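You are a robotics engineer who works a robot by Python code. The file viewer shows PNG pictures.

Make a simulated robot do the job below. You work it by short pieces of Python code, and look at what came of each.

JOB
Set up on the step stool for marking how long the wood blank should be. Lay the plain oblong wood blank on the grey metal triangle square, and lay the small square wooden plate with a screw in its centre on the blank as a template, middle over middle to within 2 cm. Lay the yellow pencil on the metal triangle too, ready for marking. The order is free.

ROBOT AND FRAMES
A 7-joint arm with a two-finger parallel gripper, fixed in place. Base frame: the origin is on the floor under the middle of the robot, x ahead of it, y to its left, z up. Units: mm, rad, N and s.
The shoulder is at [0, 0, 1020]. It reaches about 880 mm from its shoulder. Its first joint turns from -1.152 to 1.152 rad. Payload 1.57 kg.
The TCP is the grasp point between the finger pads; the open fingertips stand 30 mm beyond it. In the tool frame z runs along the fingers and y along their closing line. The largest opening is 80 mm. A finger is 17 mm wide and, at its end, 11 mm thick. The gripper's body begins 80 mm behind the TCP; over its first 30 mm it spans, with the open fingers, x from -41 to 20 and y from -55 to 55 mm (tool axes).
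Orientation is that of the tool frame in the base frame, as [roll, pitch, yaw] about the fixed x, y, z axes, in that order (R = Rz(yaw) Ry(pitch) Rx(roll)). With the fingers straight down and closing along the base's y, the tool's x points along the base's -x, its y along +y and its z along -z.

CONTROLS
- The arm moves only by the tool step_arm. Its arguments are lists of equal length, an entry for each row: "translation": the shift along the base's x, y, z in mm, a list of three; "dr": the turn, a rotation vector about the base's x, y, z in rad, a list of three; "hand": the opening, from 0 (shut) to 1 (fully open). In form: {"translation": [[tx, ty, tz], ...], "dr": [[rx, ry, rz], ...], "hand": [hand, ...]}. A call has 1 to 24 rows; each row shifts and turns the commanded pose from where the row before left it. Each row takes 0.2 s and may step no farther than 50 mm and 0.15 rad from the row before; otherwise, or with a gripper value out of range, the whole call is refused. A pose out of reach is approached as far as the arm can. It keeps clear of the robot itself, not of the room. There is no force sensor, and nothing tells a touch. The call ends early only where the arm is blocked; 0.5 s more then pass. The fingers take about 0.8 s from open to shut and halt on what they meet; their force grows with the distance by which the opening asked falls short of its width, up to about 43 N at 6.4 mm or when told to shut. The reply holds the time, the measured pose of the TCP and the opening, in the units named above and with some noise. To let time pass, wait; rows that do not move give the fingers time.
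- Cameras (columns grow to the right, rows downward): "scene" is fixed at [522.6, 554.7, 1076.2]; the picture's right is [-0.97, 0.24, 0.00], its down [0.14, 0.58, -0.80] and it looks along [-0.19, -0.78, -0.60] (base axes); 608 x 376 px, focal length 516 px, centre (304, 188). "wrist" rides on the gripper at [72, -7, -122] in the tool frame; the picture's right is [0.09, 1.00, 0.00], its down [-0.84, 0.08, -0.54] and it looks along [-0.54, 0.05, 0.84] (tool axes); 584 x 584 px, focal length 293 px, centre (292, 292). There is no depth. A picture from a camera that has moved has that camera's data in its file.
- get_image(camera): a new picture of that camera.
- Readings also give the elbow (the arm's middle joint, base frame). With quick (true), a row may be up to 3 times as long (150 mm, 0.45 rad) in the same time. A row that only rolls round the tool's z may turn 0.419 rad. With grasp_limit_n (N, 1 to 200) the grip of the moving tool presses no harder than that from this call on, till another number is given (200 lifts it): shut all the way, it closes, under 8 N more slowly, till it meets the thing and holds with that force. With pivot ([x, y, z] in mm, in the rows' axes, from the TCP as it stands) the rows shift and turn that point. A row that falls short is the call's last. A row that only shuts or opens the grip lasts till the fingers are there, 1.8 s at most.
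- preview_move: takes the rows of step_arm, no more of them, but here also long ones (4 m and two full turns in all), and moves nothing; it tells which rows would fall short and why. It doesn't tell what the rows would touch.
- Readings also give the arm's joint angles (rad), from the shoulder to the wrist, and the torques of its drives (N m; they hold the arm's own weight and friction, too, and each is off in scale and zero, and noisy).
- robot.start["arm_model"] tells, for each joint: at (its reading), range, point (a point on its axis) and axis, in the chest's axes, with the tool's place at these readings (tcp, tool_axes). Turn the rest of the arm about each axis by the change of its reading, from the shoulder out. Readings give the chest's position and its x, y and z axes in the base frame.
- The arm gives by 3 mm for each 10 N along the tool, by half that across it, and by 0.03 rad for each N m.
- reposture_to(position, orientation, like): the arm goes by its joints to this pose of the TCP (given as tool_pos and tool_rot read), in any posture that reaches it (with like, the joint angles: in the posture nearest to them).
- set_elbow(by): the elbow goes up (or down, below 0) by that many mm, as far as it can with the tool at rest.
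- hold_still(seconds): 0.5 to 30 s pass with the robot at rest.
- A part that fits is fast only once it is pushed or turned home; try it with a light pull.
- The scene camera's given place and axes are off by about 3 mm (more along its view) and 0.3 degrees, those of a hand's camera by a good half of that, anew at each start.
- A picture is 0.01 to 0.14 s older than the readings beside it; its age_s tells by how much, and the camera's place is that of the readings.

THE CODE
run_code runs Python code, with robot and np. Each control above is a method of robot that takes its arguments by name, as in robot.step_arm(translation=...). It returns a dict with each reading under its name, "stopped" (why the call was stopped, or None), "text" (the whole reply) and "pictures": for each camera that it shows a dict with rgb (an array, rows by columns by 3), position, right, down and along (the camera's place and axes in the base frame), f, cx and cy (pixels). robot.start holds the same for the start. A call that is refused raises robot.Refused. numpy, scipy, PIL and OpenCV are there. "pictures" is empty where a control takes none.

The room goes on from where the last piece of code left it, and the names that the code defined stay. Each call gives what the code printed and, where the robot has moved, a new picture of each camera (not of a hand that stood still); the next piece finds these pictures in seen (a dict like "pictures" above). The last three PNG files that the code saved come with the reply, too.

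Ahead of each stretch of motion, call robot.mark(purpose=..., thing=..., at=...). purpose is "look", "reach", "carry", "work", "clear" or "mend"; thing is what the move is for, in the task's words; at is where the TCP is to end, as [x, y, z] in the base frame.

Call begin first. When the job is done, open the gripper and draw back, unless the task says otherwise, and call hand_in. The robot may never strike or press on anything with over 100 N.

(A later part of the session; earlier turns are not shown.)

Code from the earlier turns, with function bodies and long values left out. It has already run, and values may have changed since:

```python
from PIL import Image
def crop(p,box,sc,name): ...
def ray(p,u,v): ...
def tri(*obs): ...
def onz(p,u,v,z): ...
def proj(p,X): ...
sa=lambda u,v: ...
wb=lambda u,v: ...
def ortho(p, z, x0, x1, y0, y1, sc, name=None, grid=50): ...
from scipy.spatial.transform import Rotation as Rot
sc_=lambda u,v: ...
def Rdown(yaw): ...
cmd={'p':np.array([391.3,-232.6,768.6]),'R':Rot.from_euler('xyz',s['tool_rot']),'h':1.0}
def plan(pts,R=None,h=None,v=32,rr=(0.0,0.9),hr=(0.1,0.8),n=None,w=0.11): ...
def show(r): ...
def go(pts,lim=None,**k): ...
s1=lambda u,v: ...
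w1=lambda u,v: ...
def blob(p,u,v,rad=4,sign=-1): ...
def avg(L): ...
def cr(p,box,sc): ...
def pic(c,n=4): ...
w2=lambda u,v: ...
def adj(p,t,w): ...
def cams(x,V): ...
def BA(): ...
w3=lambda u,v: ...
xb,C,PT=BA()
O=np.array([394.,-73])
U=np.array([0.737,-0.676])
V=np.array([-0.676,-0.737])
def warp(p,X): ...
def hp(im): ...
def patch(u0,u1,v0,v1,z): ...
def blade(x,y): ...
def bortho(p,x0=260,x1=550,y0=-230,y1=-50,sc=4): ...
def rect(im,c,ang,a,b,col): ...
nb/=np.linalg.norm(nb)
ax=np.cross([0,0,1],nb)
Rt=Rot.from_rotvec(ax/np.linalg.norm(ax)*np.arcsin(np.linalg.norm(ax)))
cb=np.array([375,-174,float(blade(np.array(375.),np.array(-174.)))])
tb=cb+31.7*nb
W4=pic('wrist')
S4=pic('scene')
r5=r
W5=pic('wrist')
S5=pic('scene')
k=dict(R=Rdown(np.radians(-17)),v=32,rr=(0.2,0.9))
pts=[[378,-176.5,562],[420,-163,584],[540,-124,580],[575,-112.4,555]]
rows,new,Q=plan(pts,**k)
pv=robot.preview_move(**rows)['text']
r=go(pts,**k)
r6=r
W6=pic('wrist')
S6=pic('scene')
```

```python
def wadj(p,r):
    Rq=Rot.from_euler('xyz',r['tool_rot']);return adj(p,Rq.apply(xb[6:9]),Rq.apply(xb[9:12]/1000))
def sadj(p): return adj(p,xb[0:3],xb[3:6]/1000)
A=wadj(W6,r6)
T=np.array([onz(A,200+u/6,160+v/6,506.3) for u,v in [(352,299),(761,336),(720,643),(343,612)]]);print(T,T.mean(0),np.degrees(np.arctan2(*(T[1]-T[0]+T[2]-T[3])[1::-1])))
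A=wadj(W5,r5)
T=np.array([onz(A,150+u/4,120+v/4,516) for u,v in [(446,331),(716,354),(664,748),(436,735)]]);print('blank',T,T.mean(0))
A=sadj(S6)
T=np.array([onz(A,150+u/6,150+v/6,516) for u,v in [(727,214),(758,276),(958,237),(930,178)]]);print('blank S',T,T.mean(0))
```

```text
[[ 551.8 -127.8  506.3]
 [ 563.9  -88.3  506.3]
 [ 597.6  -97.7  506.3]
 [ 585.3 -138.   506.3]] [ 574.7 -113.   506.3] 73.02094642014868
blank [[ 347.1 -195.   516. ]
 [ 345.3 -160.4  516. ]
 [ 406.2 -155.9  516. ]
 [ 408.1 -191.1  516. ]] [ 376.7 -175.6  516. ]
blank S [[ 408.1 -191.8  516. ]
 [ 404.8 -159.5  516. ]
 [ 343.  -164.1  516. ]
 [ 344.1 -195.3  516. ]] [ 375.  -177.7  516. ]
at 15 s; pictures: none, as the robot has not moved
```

```python
r=go([[575,-112.8,530.6]],v=11)
r=robot.step_arm(translation=[[0,0,0]],dr=[[0,0,0]],hand=[0.0],grasp_limit_n=10);cmd['h']=0.0;show(r);r7=r
W7=pic('wrist');S7=pic('scene')
crop(W7,(200,180,390,350),6,'a.png');crop(S7,(130,180,230,270),10,'b.png')
```

```text
t 16.2 pos [574.9, -112.6, 531.8] err [-0.1  0.2  1.2] roterr(mrad) [0.  2.1 0.1] w 56.3 stopped None
 q [0.192, 1.672, 0.119, 0.546, -0.002, 0.806, 0.103] tq [0.59, -11.0, -5.55, -4.5, -0.03, 0.05, 0.05]
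t 17.6 pos [574.9, -112.7, 531.9] err [-0.1  0.1  1.3] roterr(mrad) [0.  2.1 0.1] w 41.4 stopped None
 q [0.194, 1.672, 0.119, 0.546, -0.002, 0.805, 0.103] tq [0.5, -10.86, -5.5, -4.65, -0.04, 0.02, 0.05]
at 18 s; pictures: scene, wrist, a.png, b.png
```

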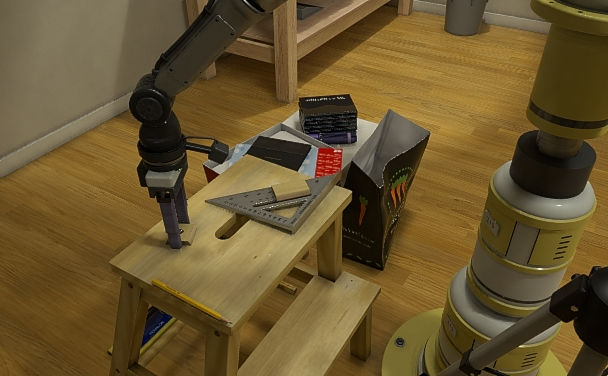

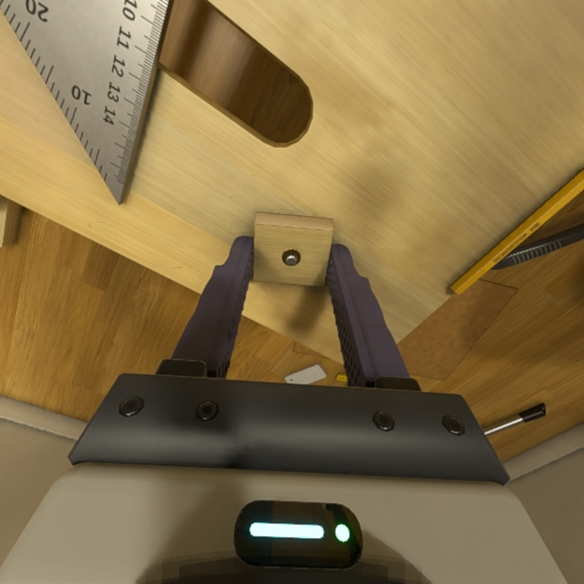

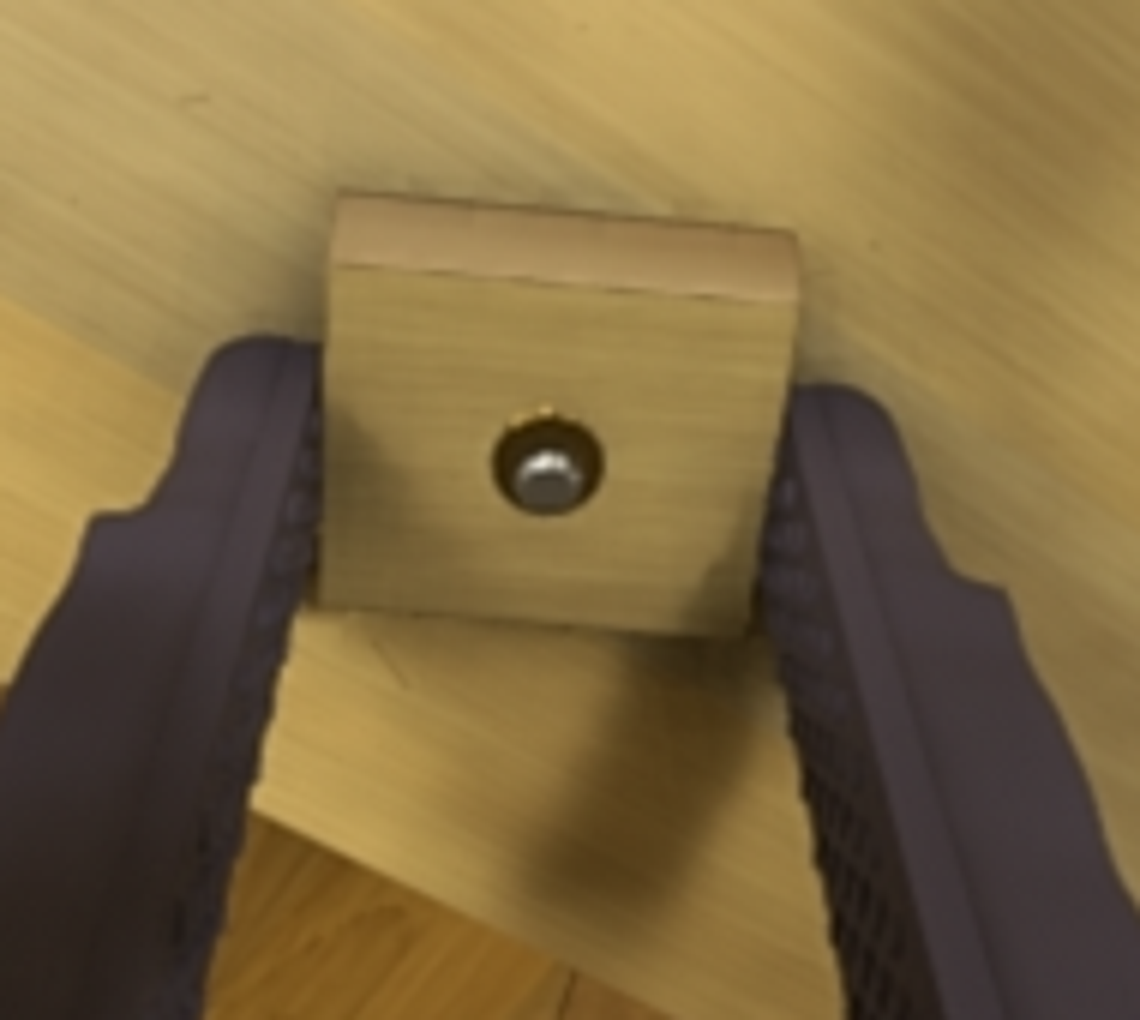

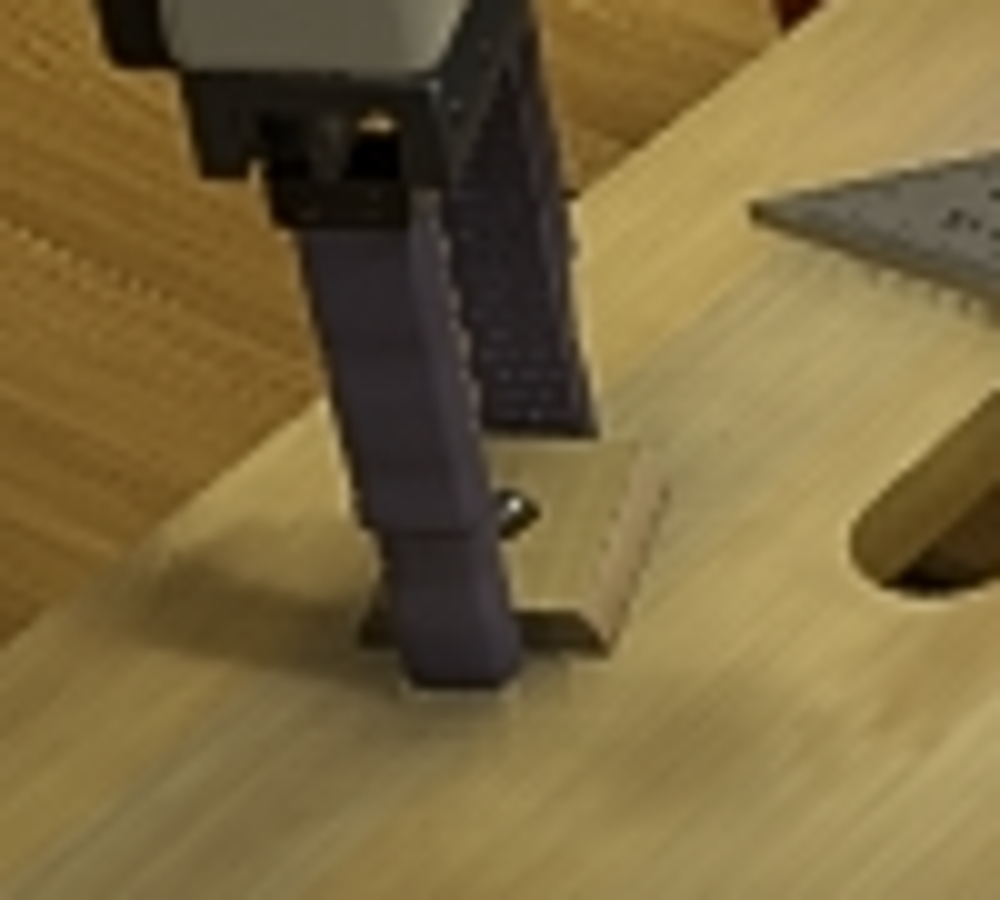

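```python
tp=np.array([376.0,-176.8,515.4])+33.9*nb;print(tp)
robot.mark(purpose="carry",thing="small square wooden plate with a screw",at=tp.round().tolist())
k=dict(R=Rt*Rdown(np.radians(3)),v=30,rr=(0.2,0.9))
pts=[[573,-113.3,555],[535,-126,583],[415,-165,586],tp+[0,0,14]]
rows,new,Q=plan(pts,**k);pv=robot.preview_move(**rows)['text'];print(pv,len(Q))
assert 'every row' in pv
r=go(pts,**k);r8=r
W8=pic('wrist');S8=pic('scene')
crop(W8,(190,140,400,350),5,'a.png');crop(S8,(230,130,350,240),9,'b.png')
```

```text
[ 377.2 -177.9  549.3]
every row is in reach 14
t 20.5 pos [376.1, -178.6, 564.2] err [-1.1 -0.7  0.9] roterr(mrad) [-6.5  2.4 -0.1] w 41.4 stopped None
 q [0.445, 1.066, 0.599, 1.281, 0.03, 0.243, -0.527] tq [0.01, -9.08, -3.93, -1.79, 0.0, 0.02, 0.09]
at 21 s; pictures: scene, wrist, a.png, b.png
```

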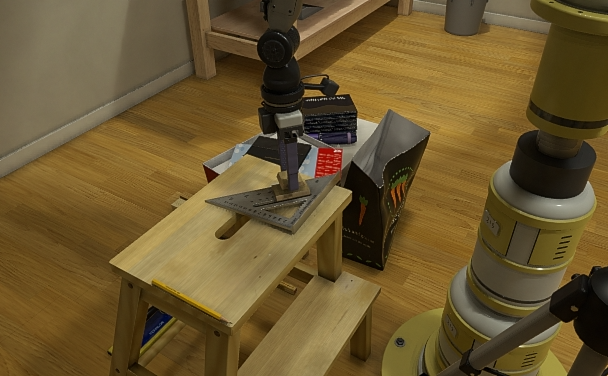

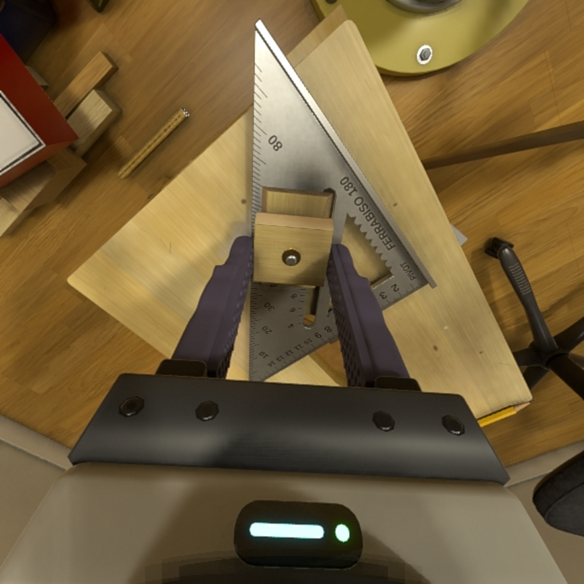

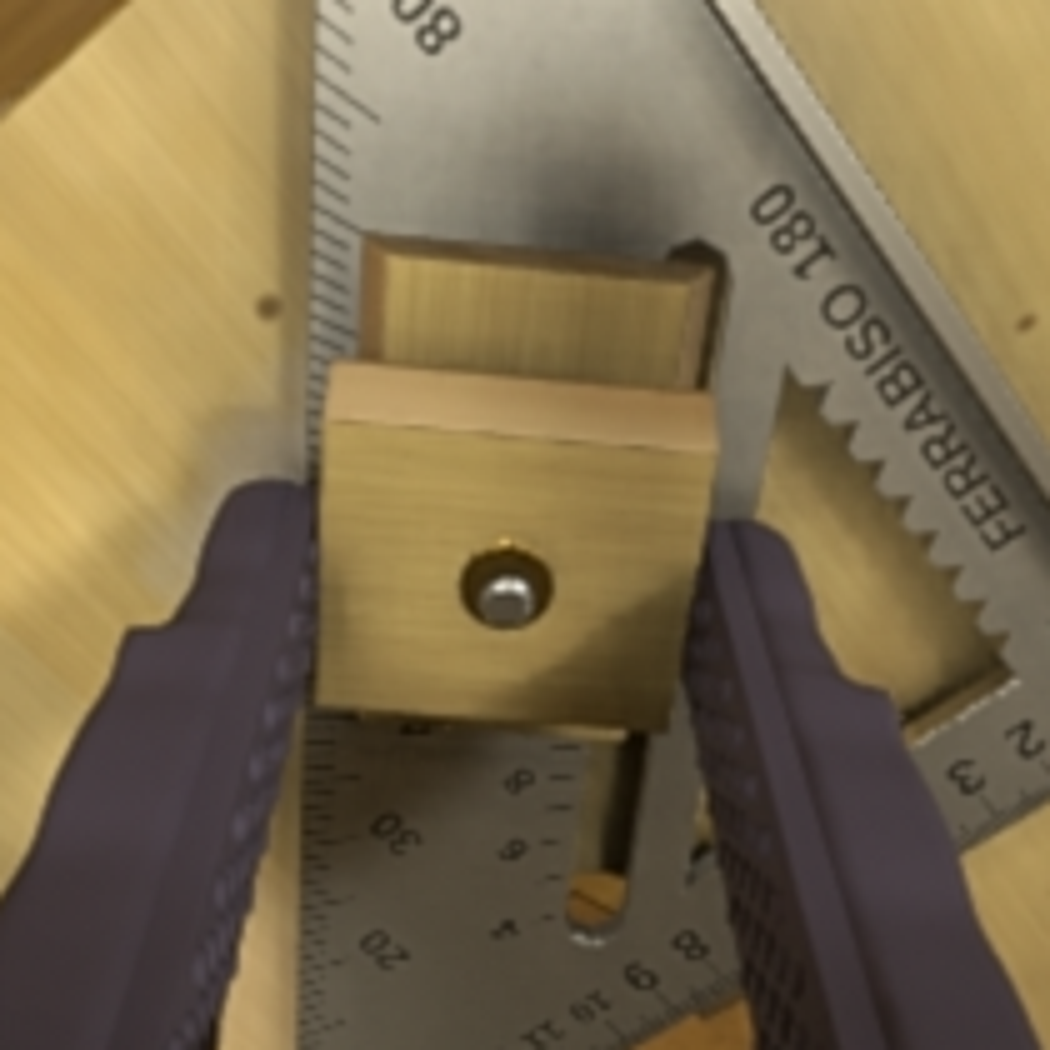

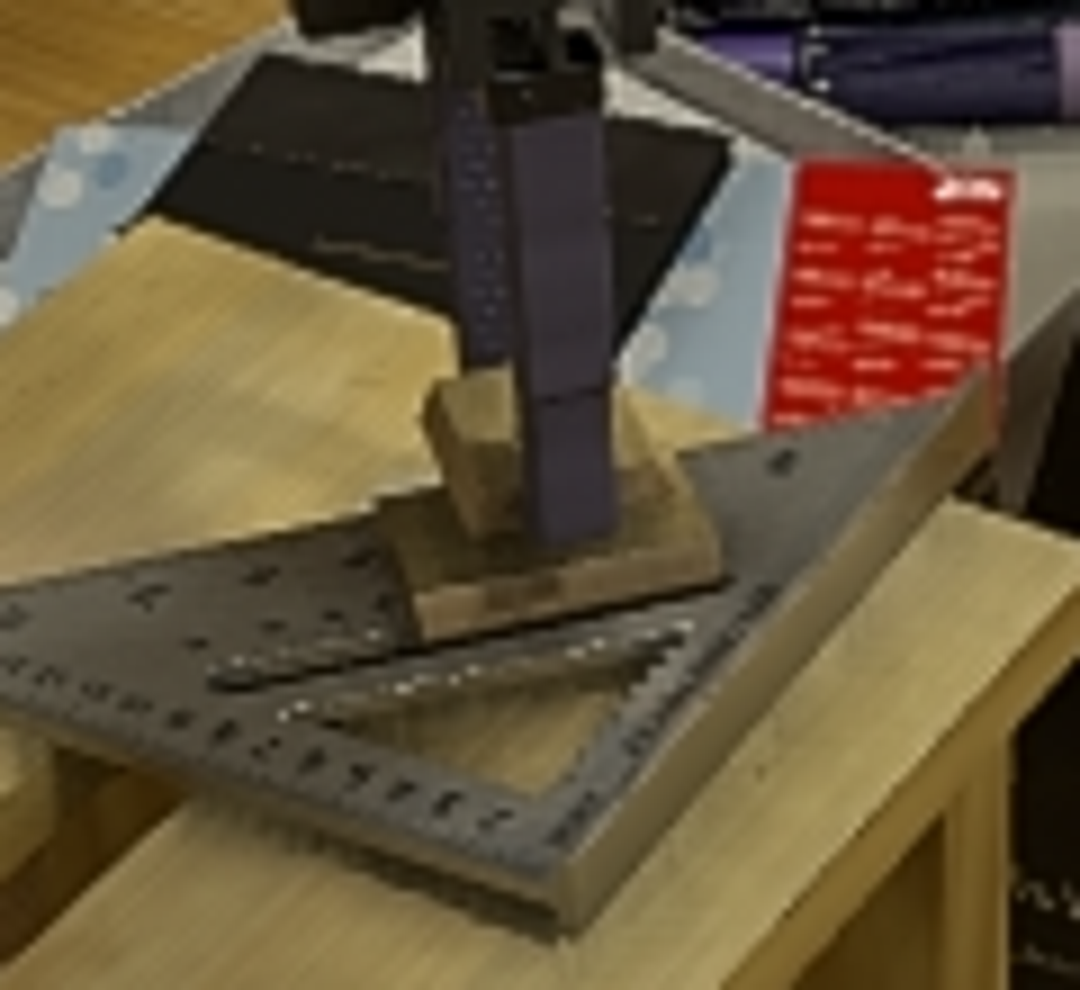

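```python
r=go([tp+[0.8,0.8,-0.2]],n=4)
robot.mark(purpose="clear",thing="small square wooden plate with a screw",at=[378,-177,580])
r=robot.step_arm(translation=[[0,0,0]],dr=[[0,0,0]],hand=[0.68]);cmd['h']=0.68;show(r);r9=r
W9=pic('wrist');S9=pic('scene')
crop(W9,(190,140,400,350),5,'a.png');crop(S9,(230,130,350,240),9,'b.png')
# pencil from earlier views
ims=[ortho(p,501.5,490,640,-40,110,4,grid=25) for p in (sadj(S9),C['W1'],C['W2'],C['W3'])]
Image.fromarray(np.vstack([np.hstack(ims[:2]),np.hstack(ims[2:])])).save('c.png')
```

```text
t 21.7 pos [378.2, -176.9, 551.4] err [0.2 0.2 2.3] roterr(mrad) [-8.5  2.3 -0.1] w 41.4 stopped None
 q [0.442, 1.103, 0.595, 1.251, 0.031, 0.239, -0.524] tq [0.48, -6.89, -3.91, -2.78, 0.04, -0.3, 0.02]
t 22.3 pos [378.2, -177.2, 548.6] err [ 0.2 -0.1 -0.5] roterr(mrad) [-6.5  2.4 -0.1] w 54.2 stopped None
 q [0.442, 1.11, 0.595, 1.246, 0.031, 0.237, -0.524] tq [0.67, -8.71, -4.13, -2.01, -0.12, 0.12, 0.12]
at 22 s; pictures: scene, wrist, a.png, b.png, c.png
```

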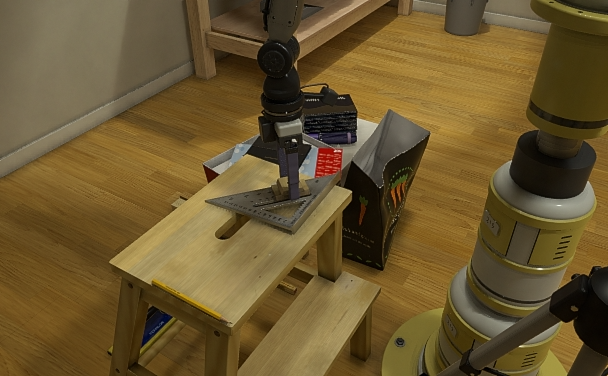

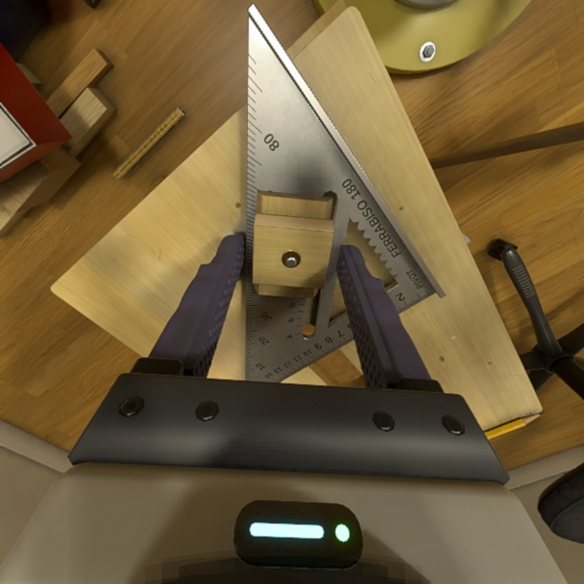

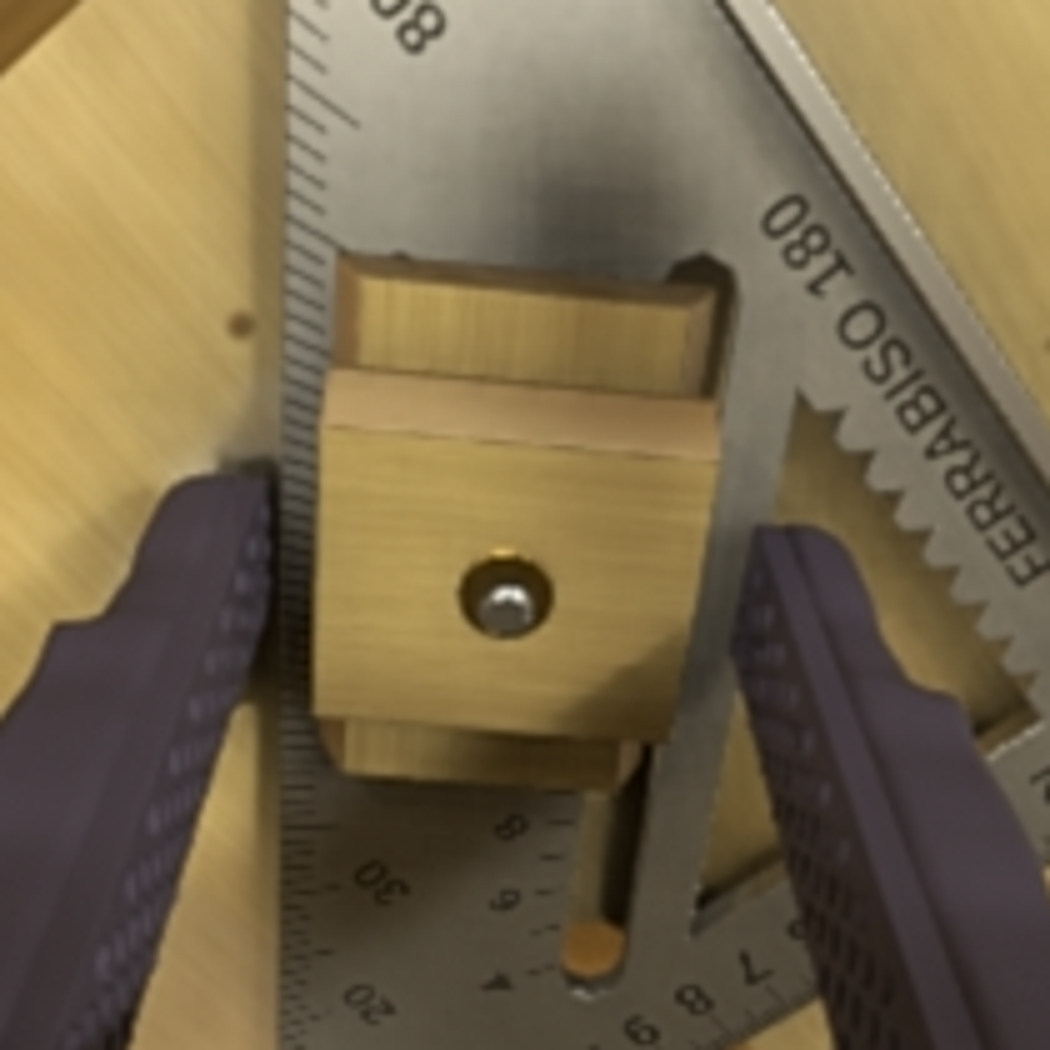

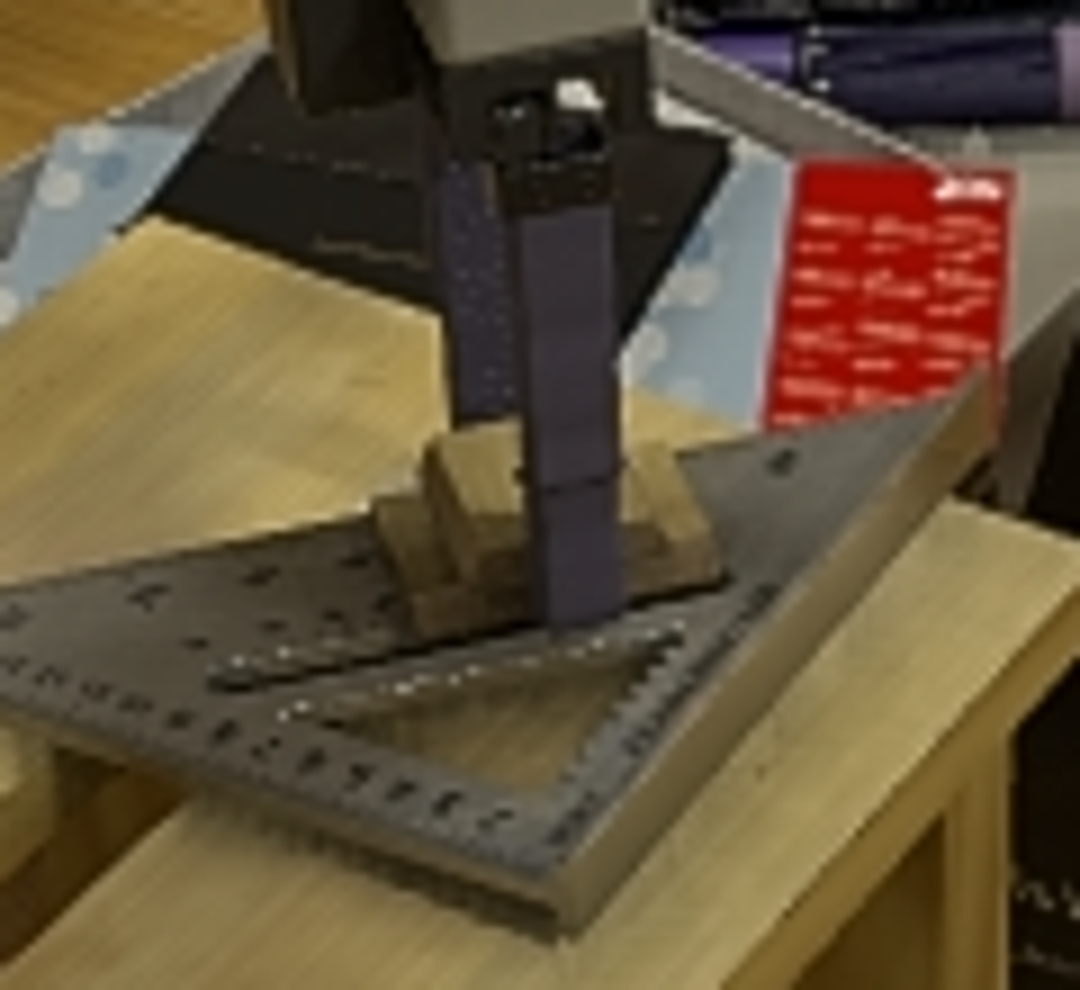

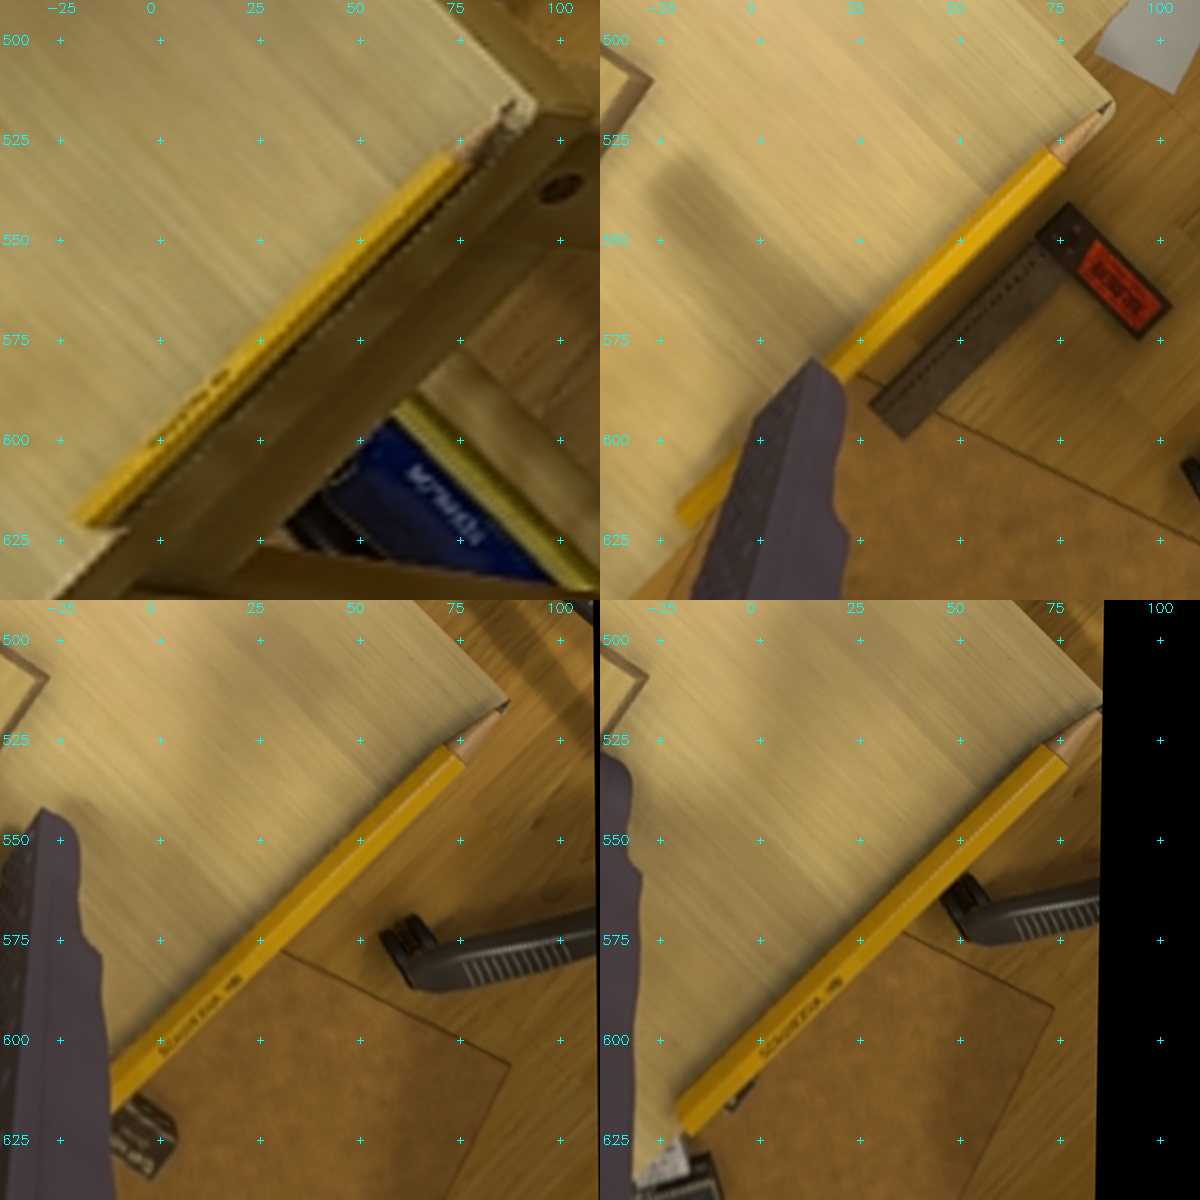

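```python
robot.mark(purpose="reach",thing="yellow pencil",at=[572,29,530])
k=dict(R=Rdown(np.radians(-45.4)),h=0.32,v=34,rr=(0.2,0.9),hr=(0.35,0.8))
pts=[[379.5,-177,574],[412,-143,594],[545,0,584],[572,29,553]]
rows,new,Q=plan(pts,**k);pv=robot.preview_move(**rows)['text'];print(pv,len(Q));print(np.c_[Q[1:],np.array(rows['hand'])*80])
assert 'every row' in pv
r=go(pts,**k);r10=r
W10=pic('wrist');S10=pic('scene')
crop(W10,(190,60,400,380),4,'a.png');crop(S10,(130,150,350,340),6,'b.png')
ortho(wadj(W10,r10),502,490,640,-40,110,6,'c.png',grid=25);
```

```text
every row is in reach 18
[[ 378.  -177.1  552.3   54.4]
 [ 378.3 -177.1  561.5   54.4]
 [ 380.  -176.8  575.7   54.4]
 [ 390.4 -166.3  586.7   54.4]
 [ 404.9 -150.6  593.    54.4]
 [ 422.  -132.4  594.    54.2]
 [ 440.5 -112.7  593.6   50.4]
 [ 459.8  -92.   592.9   46.7]
 [ 479.2  -71.   591.8   42.9]
 [ 498.4  -50.3  590.3   39.2]
 [ 516.8  -30.5  588.4   35.4]
 [ 533.7  -12.1  586.    31.6]
 [ 548.7    4.   582.6   27.9]
 [ 559.2   15.3  572.1   25.6]
 [ 566.1   22.7  561.9   25.6]
 [ 570.4   27.3  555.3   25.6]
 [ 572.    29.   553.    25.6]]
t 26.3 pos [572.5, 28.4, 552.8] err [ 0.5 -0.6 -0.2] roterr(mrad) [0.3 2.5 3.8] w 27.6 stopped None
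 q [-0.051, 1.504, 0.222, 0.705, 0.0, 0.716, 0.84] tq [0.48, -10.57, -5.42, -4.32, -0.01, 0.14, 0.07]
at 26 s; pictures: scene, wrist, a.png, b.png, c.png
```

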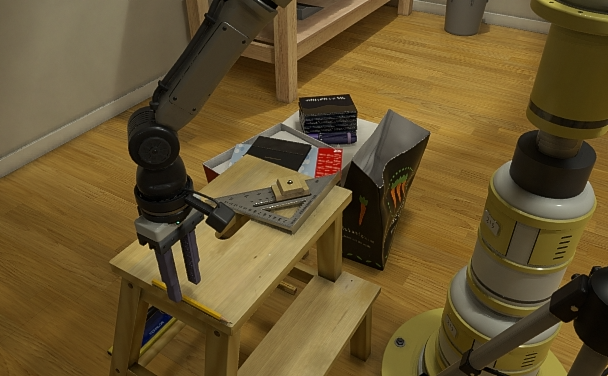

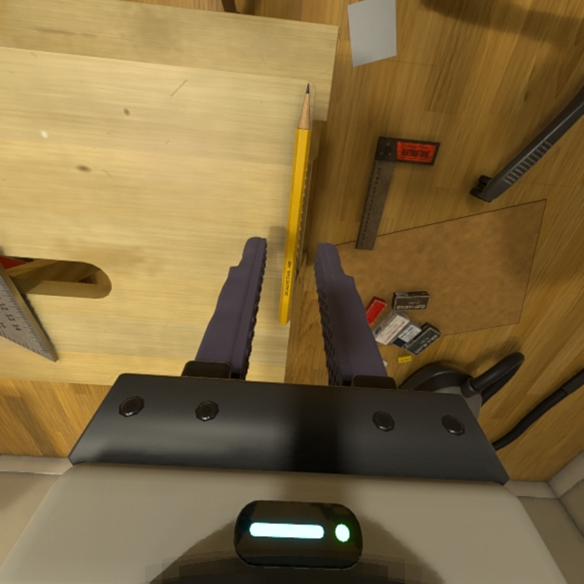

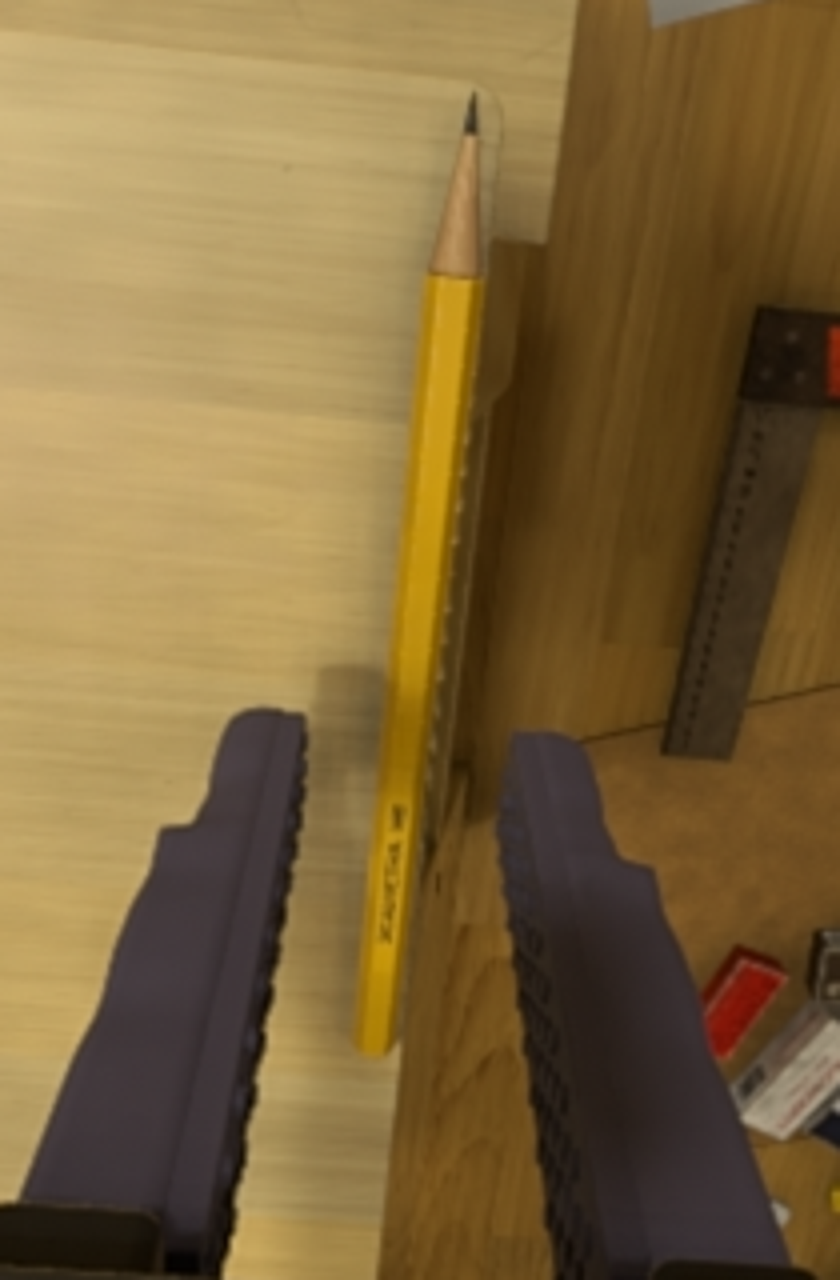

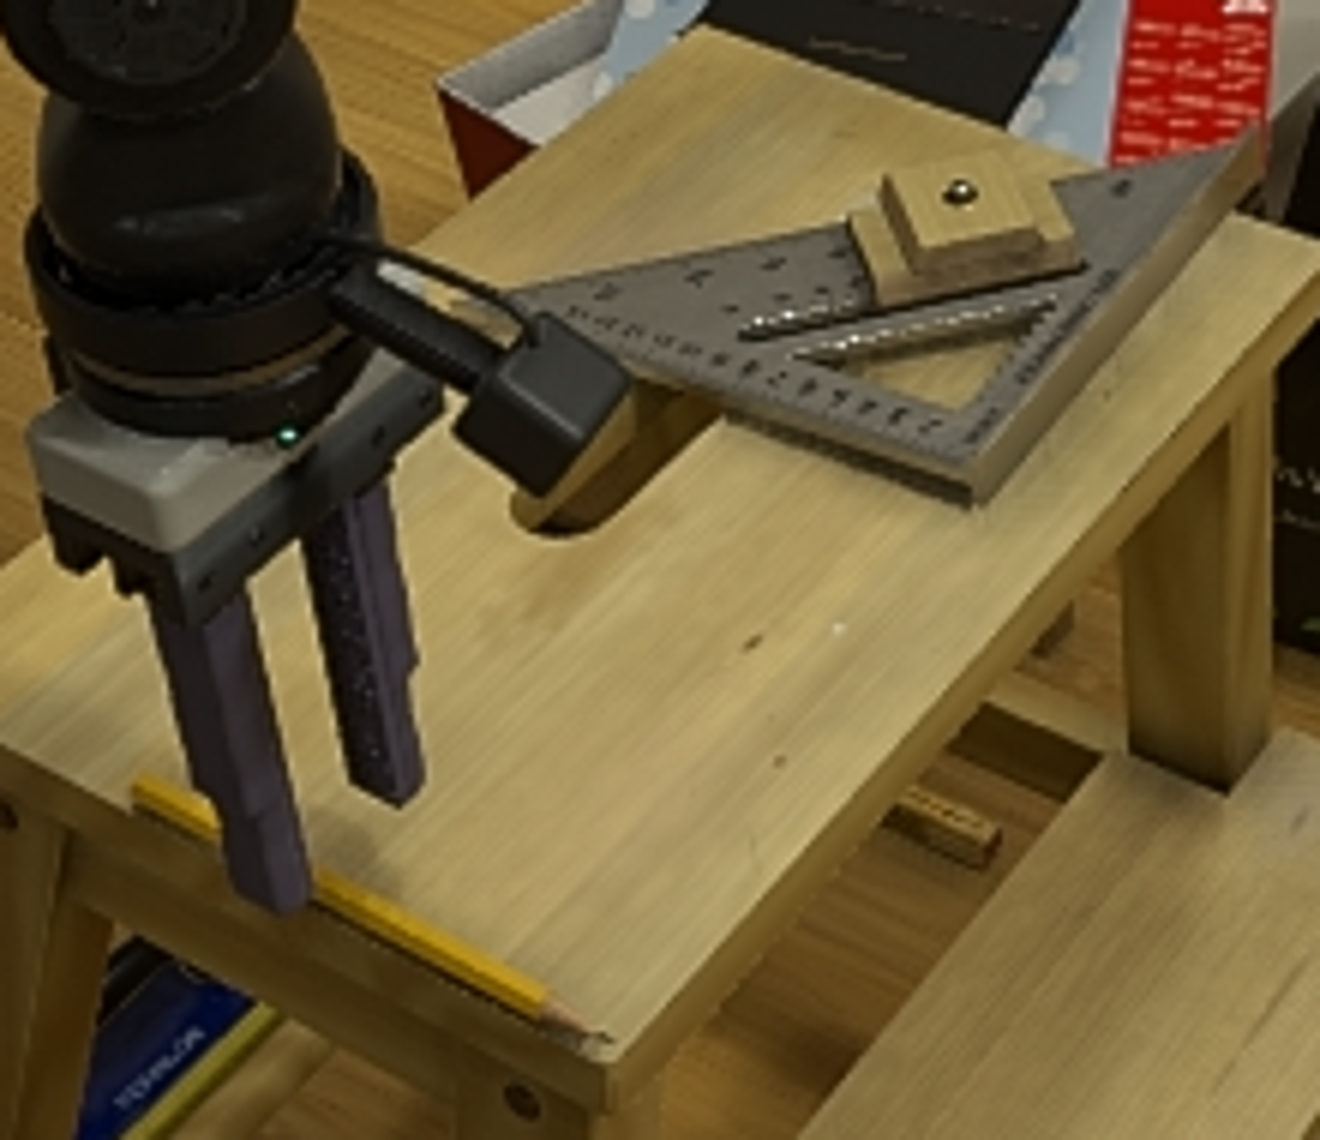

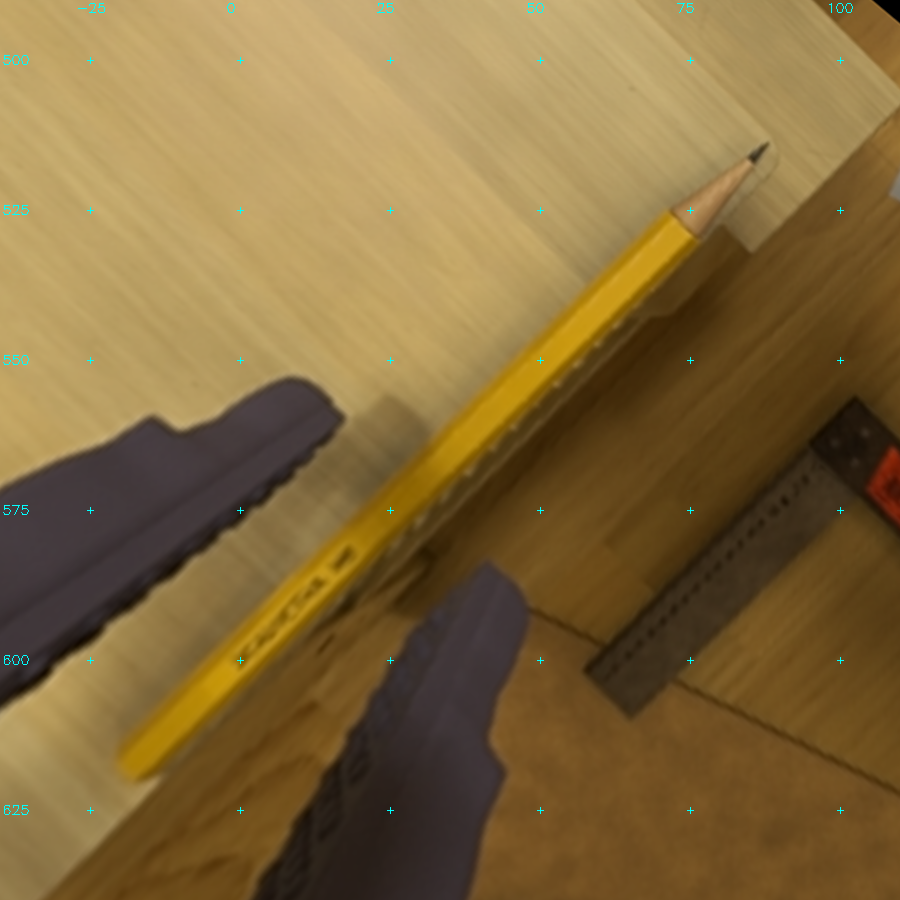

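```python
r=go([[571.5,28.7,529.8]],v=11,h=0.25)
if abs((r['tool_pos'][0]+r['tool_pos'][1])-600.5)<3.5:
    r=robot.step_arm(translation=[[0,0,0]],dr=[[0,0,0]],hand=[0.0],grasp_limit_n=10);cmd['h']=0.0;show(r)
r11=r
W11=pic('wrist');S11=pic('scene')
crop(W11,(190,60,400,380),4,'a.png');crop(S11,(130,240,250,340),9,'b.png')
```

```text
t 27.8 pos [572.1, 28.5, 529.6] err [ 0.6 -0.2 -0.2] roterr(mrad) [0.3 5.4 3.8] w 22.0 stopped None
 q [-0.051, 1.587, 0.195, 0.637, 0.0, 0.726, 0.838] tq [0.65, -10.88, -5.22, -4.13, 0.05, -0.05, 0.03]
t 28.9 pos [572.1, 28.6, 529.7] err [ 0.6 -0.1 -0.1] roterr(mrad) [0.3 5.4 3.8] w 7.3 stopped None
 q [-0.051, 1.587, 0.195, 0.637, 0.0, 0.726, 0.838] tq [0.66, -10.63, -5.3, -4.43, -0.02, 0.1, 0.05]
at 29 s; pictures: scene, wrist, a.png, b.png
```

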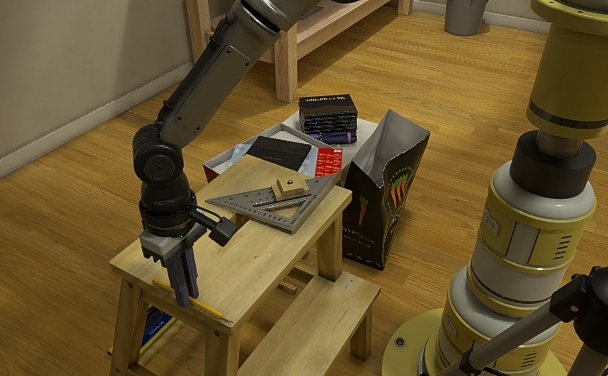

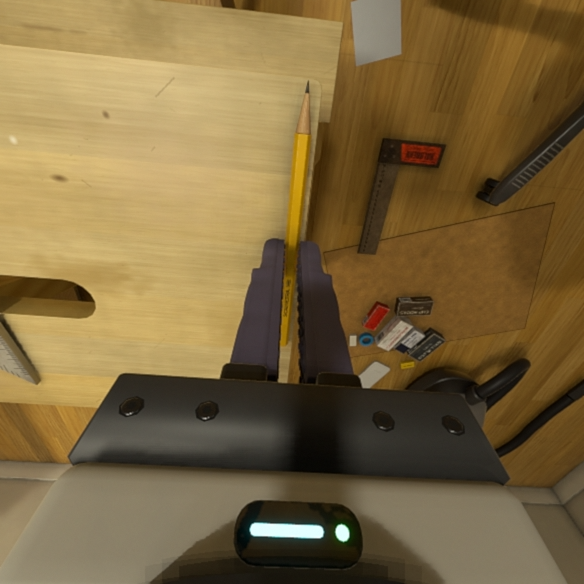

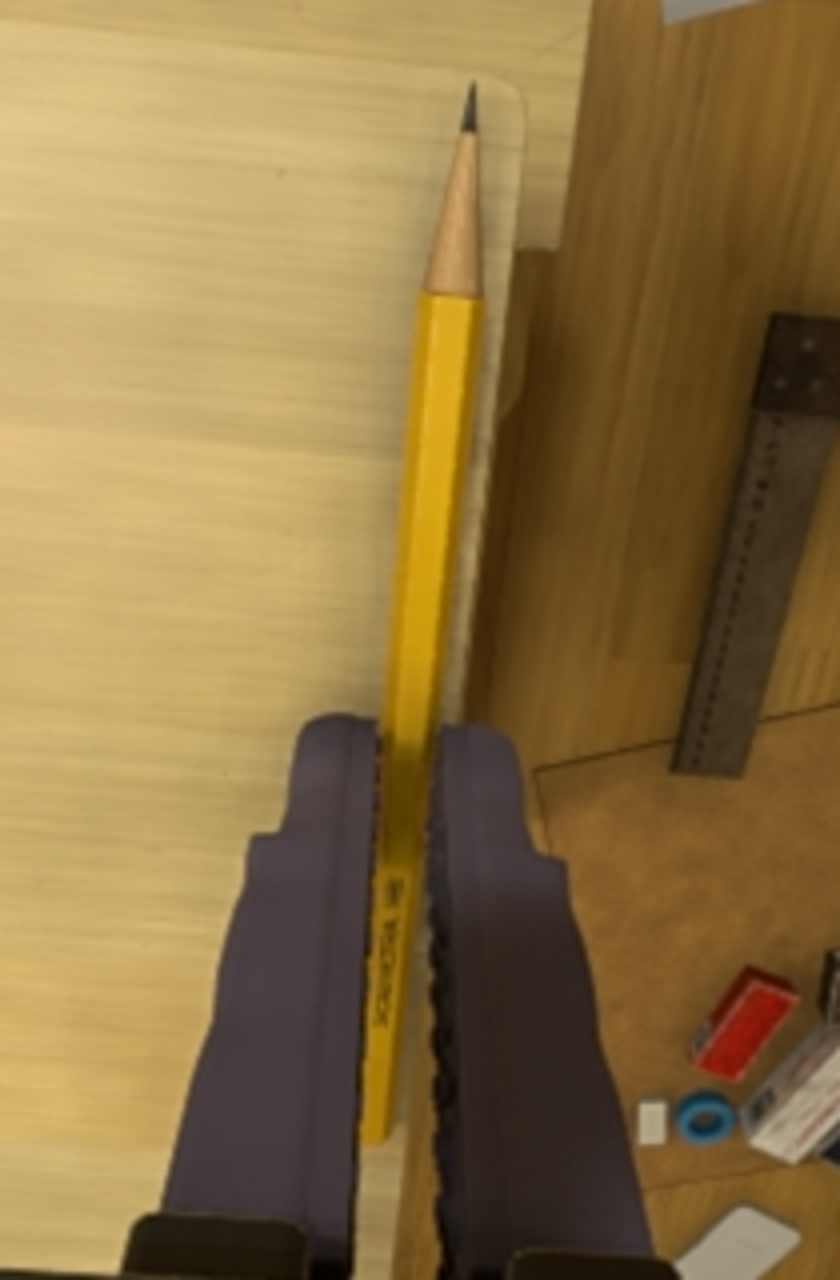

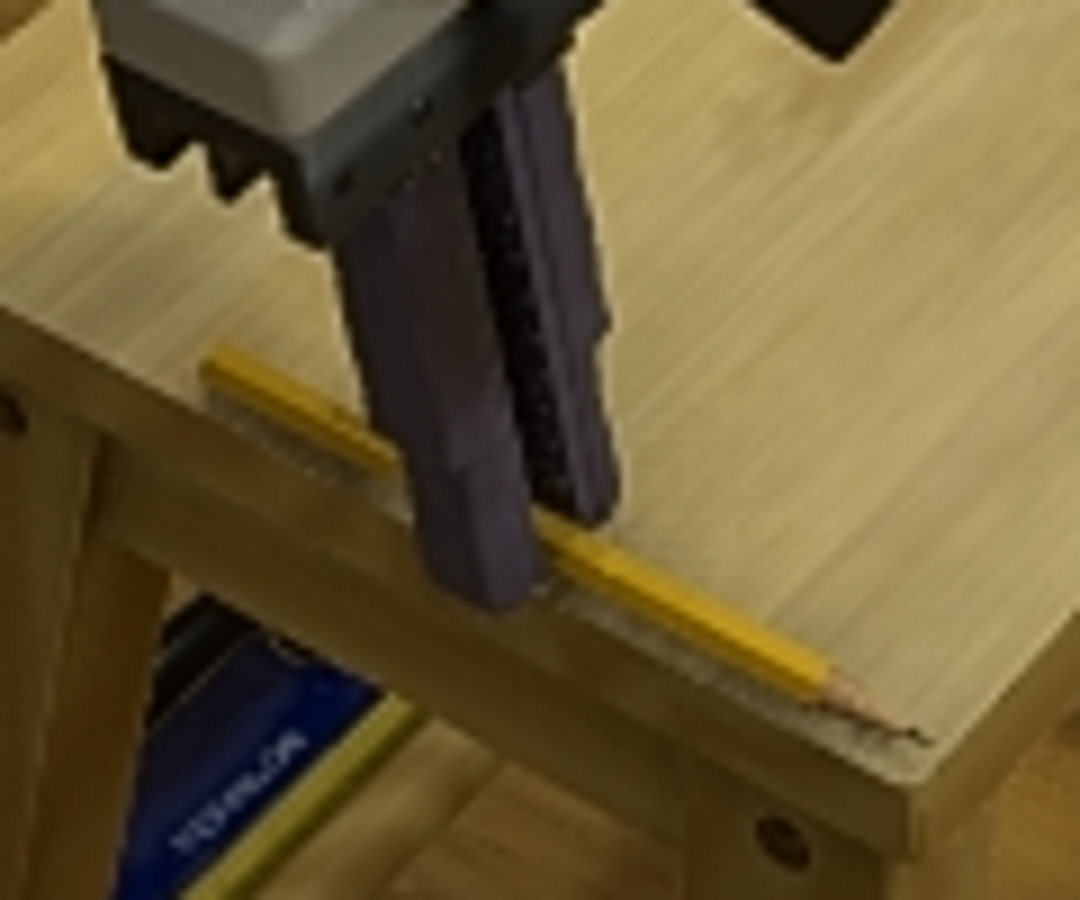

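```python
c=O+95*U+12.5*V;tq=np.array([c[0],c[1],float(blade(c[0:1],c[1:2])[0])])+32.5*nb;print(tq)
robot.mark(purpose="carry",thing="yellow pencil",at=tq.round().tolist())
k=dict(R=Rt*Rdown(np.radians(-41.7)),v=28,rr=(0.2,0.9))
pts=[[570,26,552],[548,-8,572],[475,-118,572],tq+[0,0,14]]
rows,new,Q=plan(pts,**k);pv=robot.preview_move(**rows)['text'];print(pv,len(Q))
assert 'every row' in pv
r=go(pts,**k);r12=r
W12=pic('wrist');S12=pic('scene')
crop(W12,(150,30,420,380),3,'a.png');crop(S12,(190,140,350,250),8,'b.png')
```

```text
[ 456.7 -147.5  538.3]
every row is in reach 14
t 32.0 pos [457.6, -147.2, 551.6] err [ 0.9  0.3 -0.7] roterr(mrad) [-3.   0.1  2.3] w 7.3 stopped None
 q [0.319, 1.229, 0.469, 1.054, 0.037, 0.433, 0.374] tq [0.66, -9.65, -4.48, -2.99, -0.15, 0.07, 0.1]
at 32 s; pictures: scene, wrist, a.png, b.png
```

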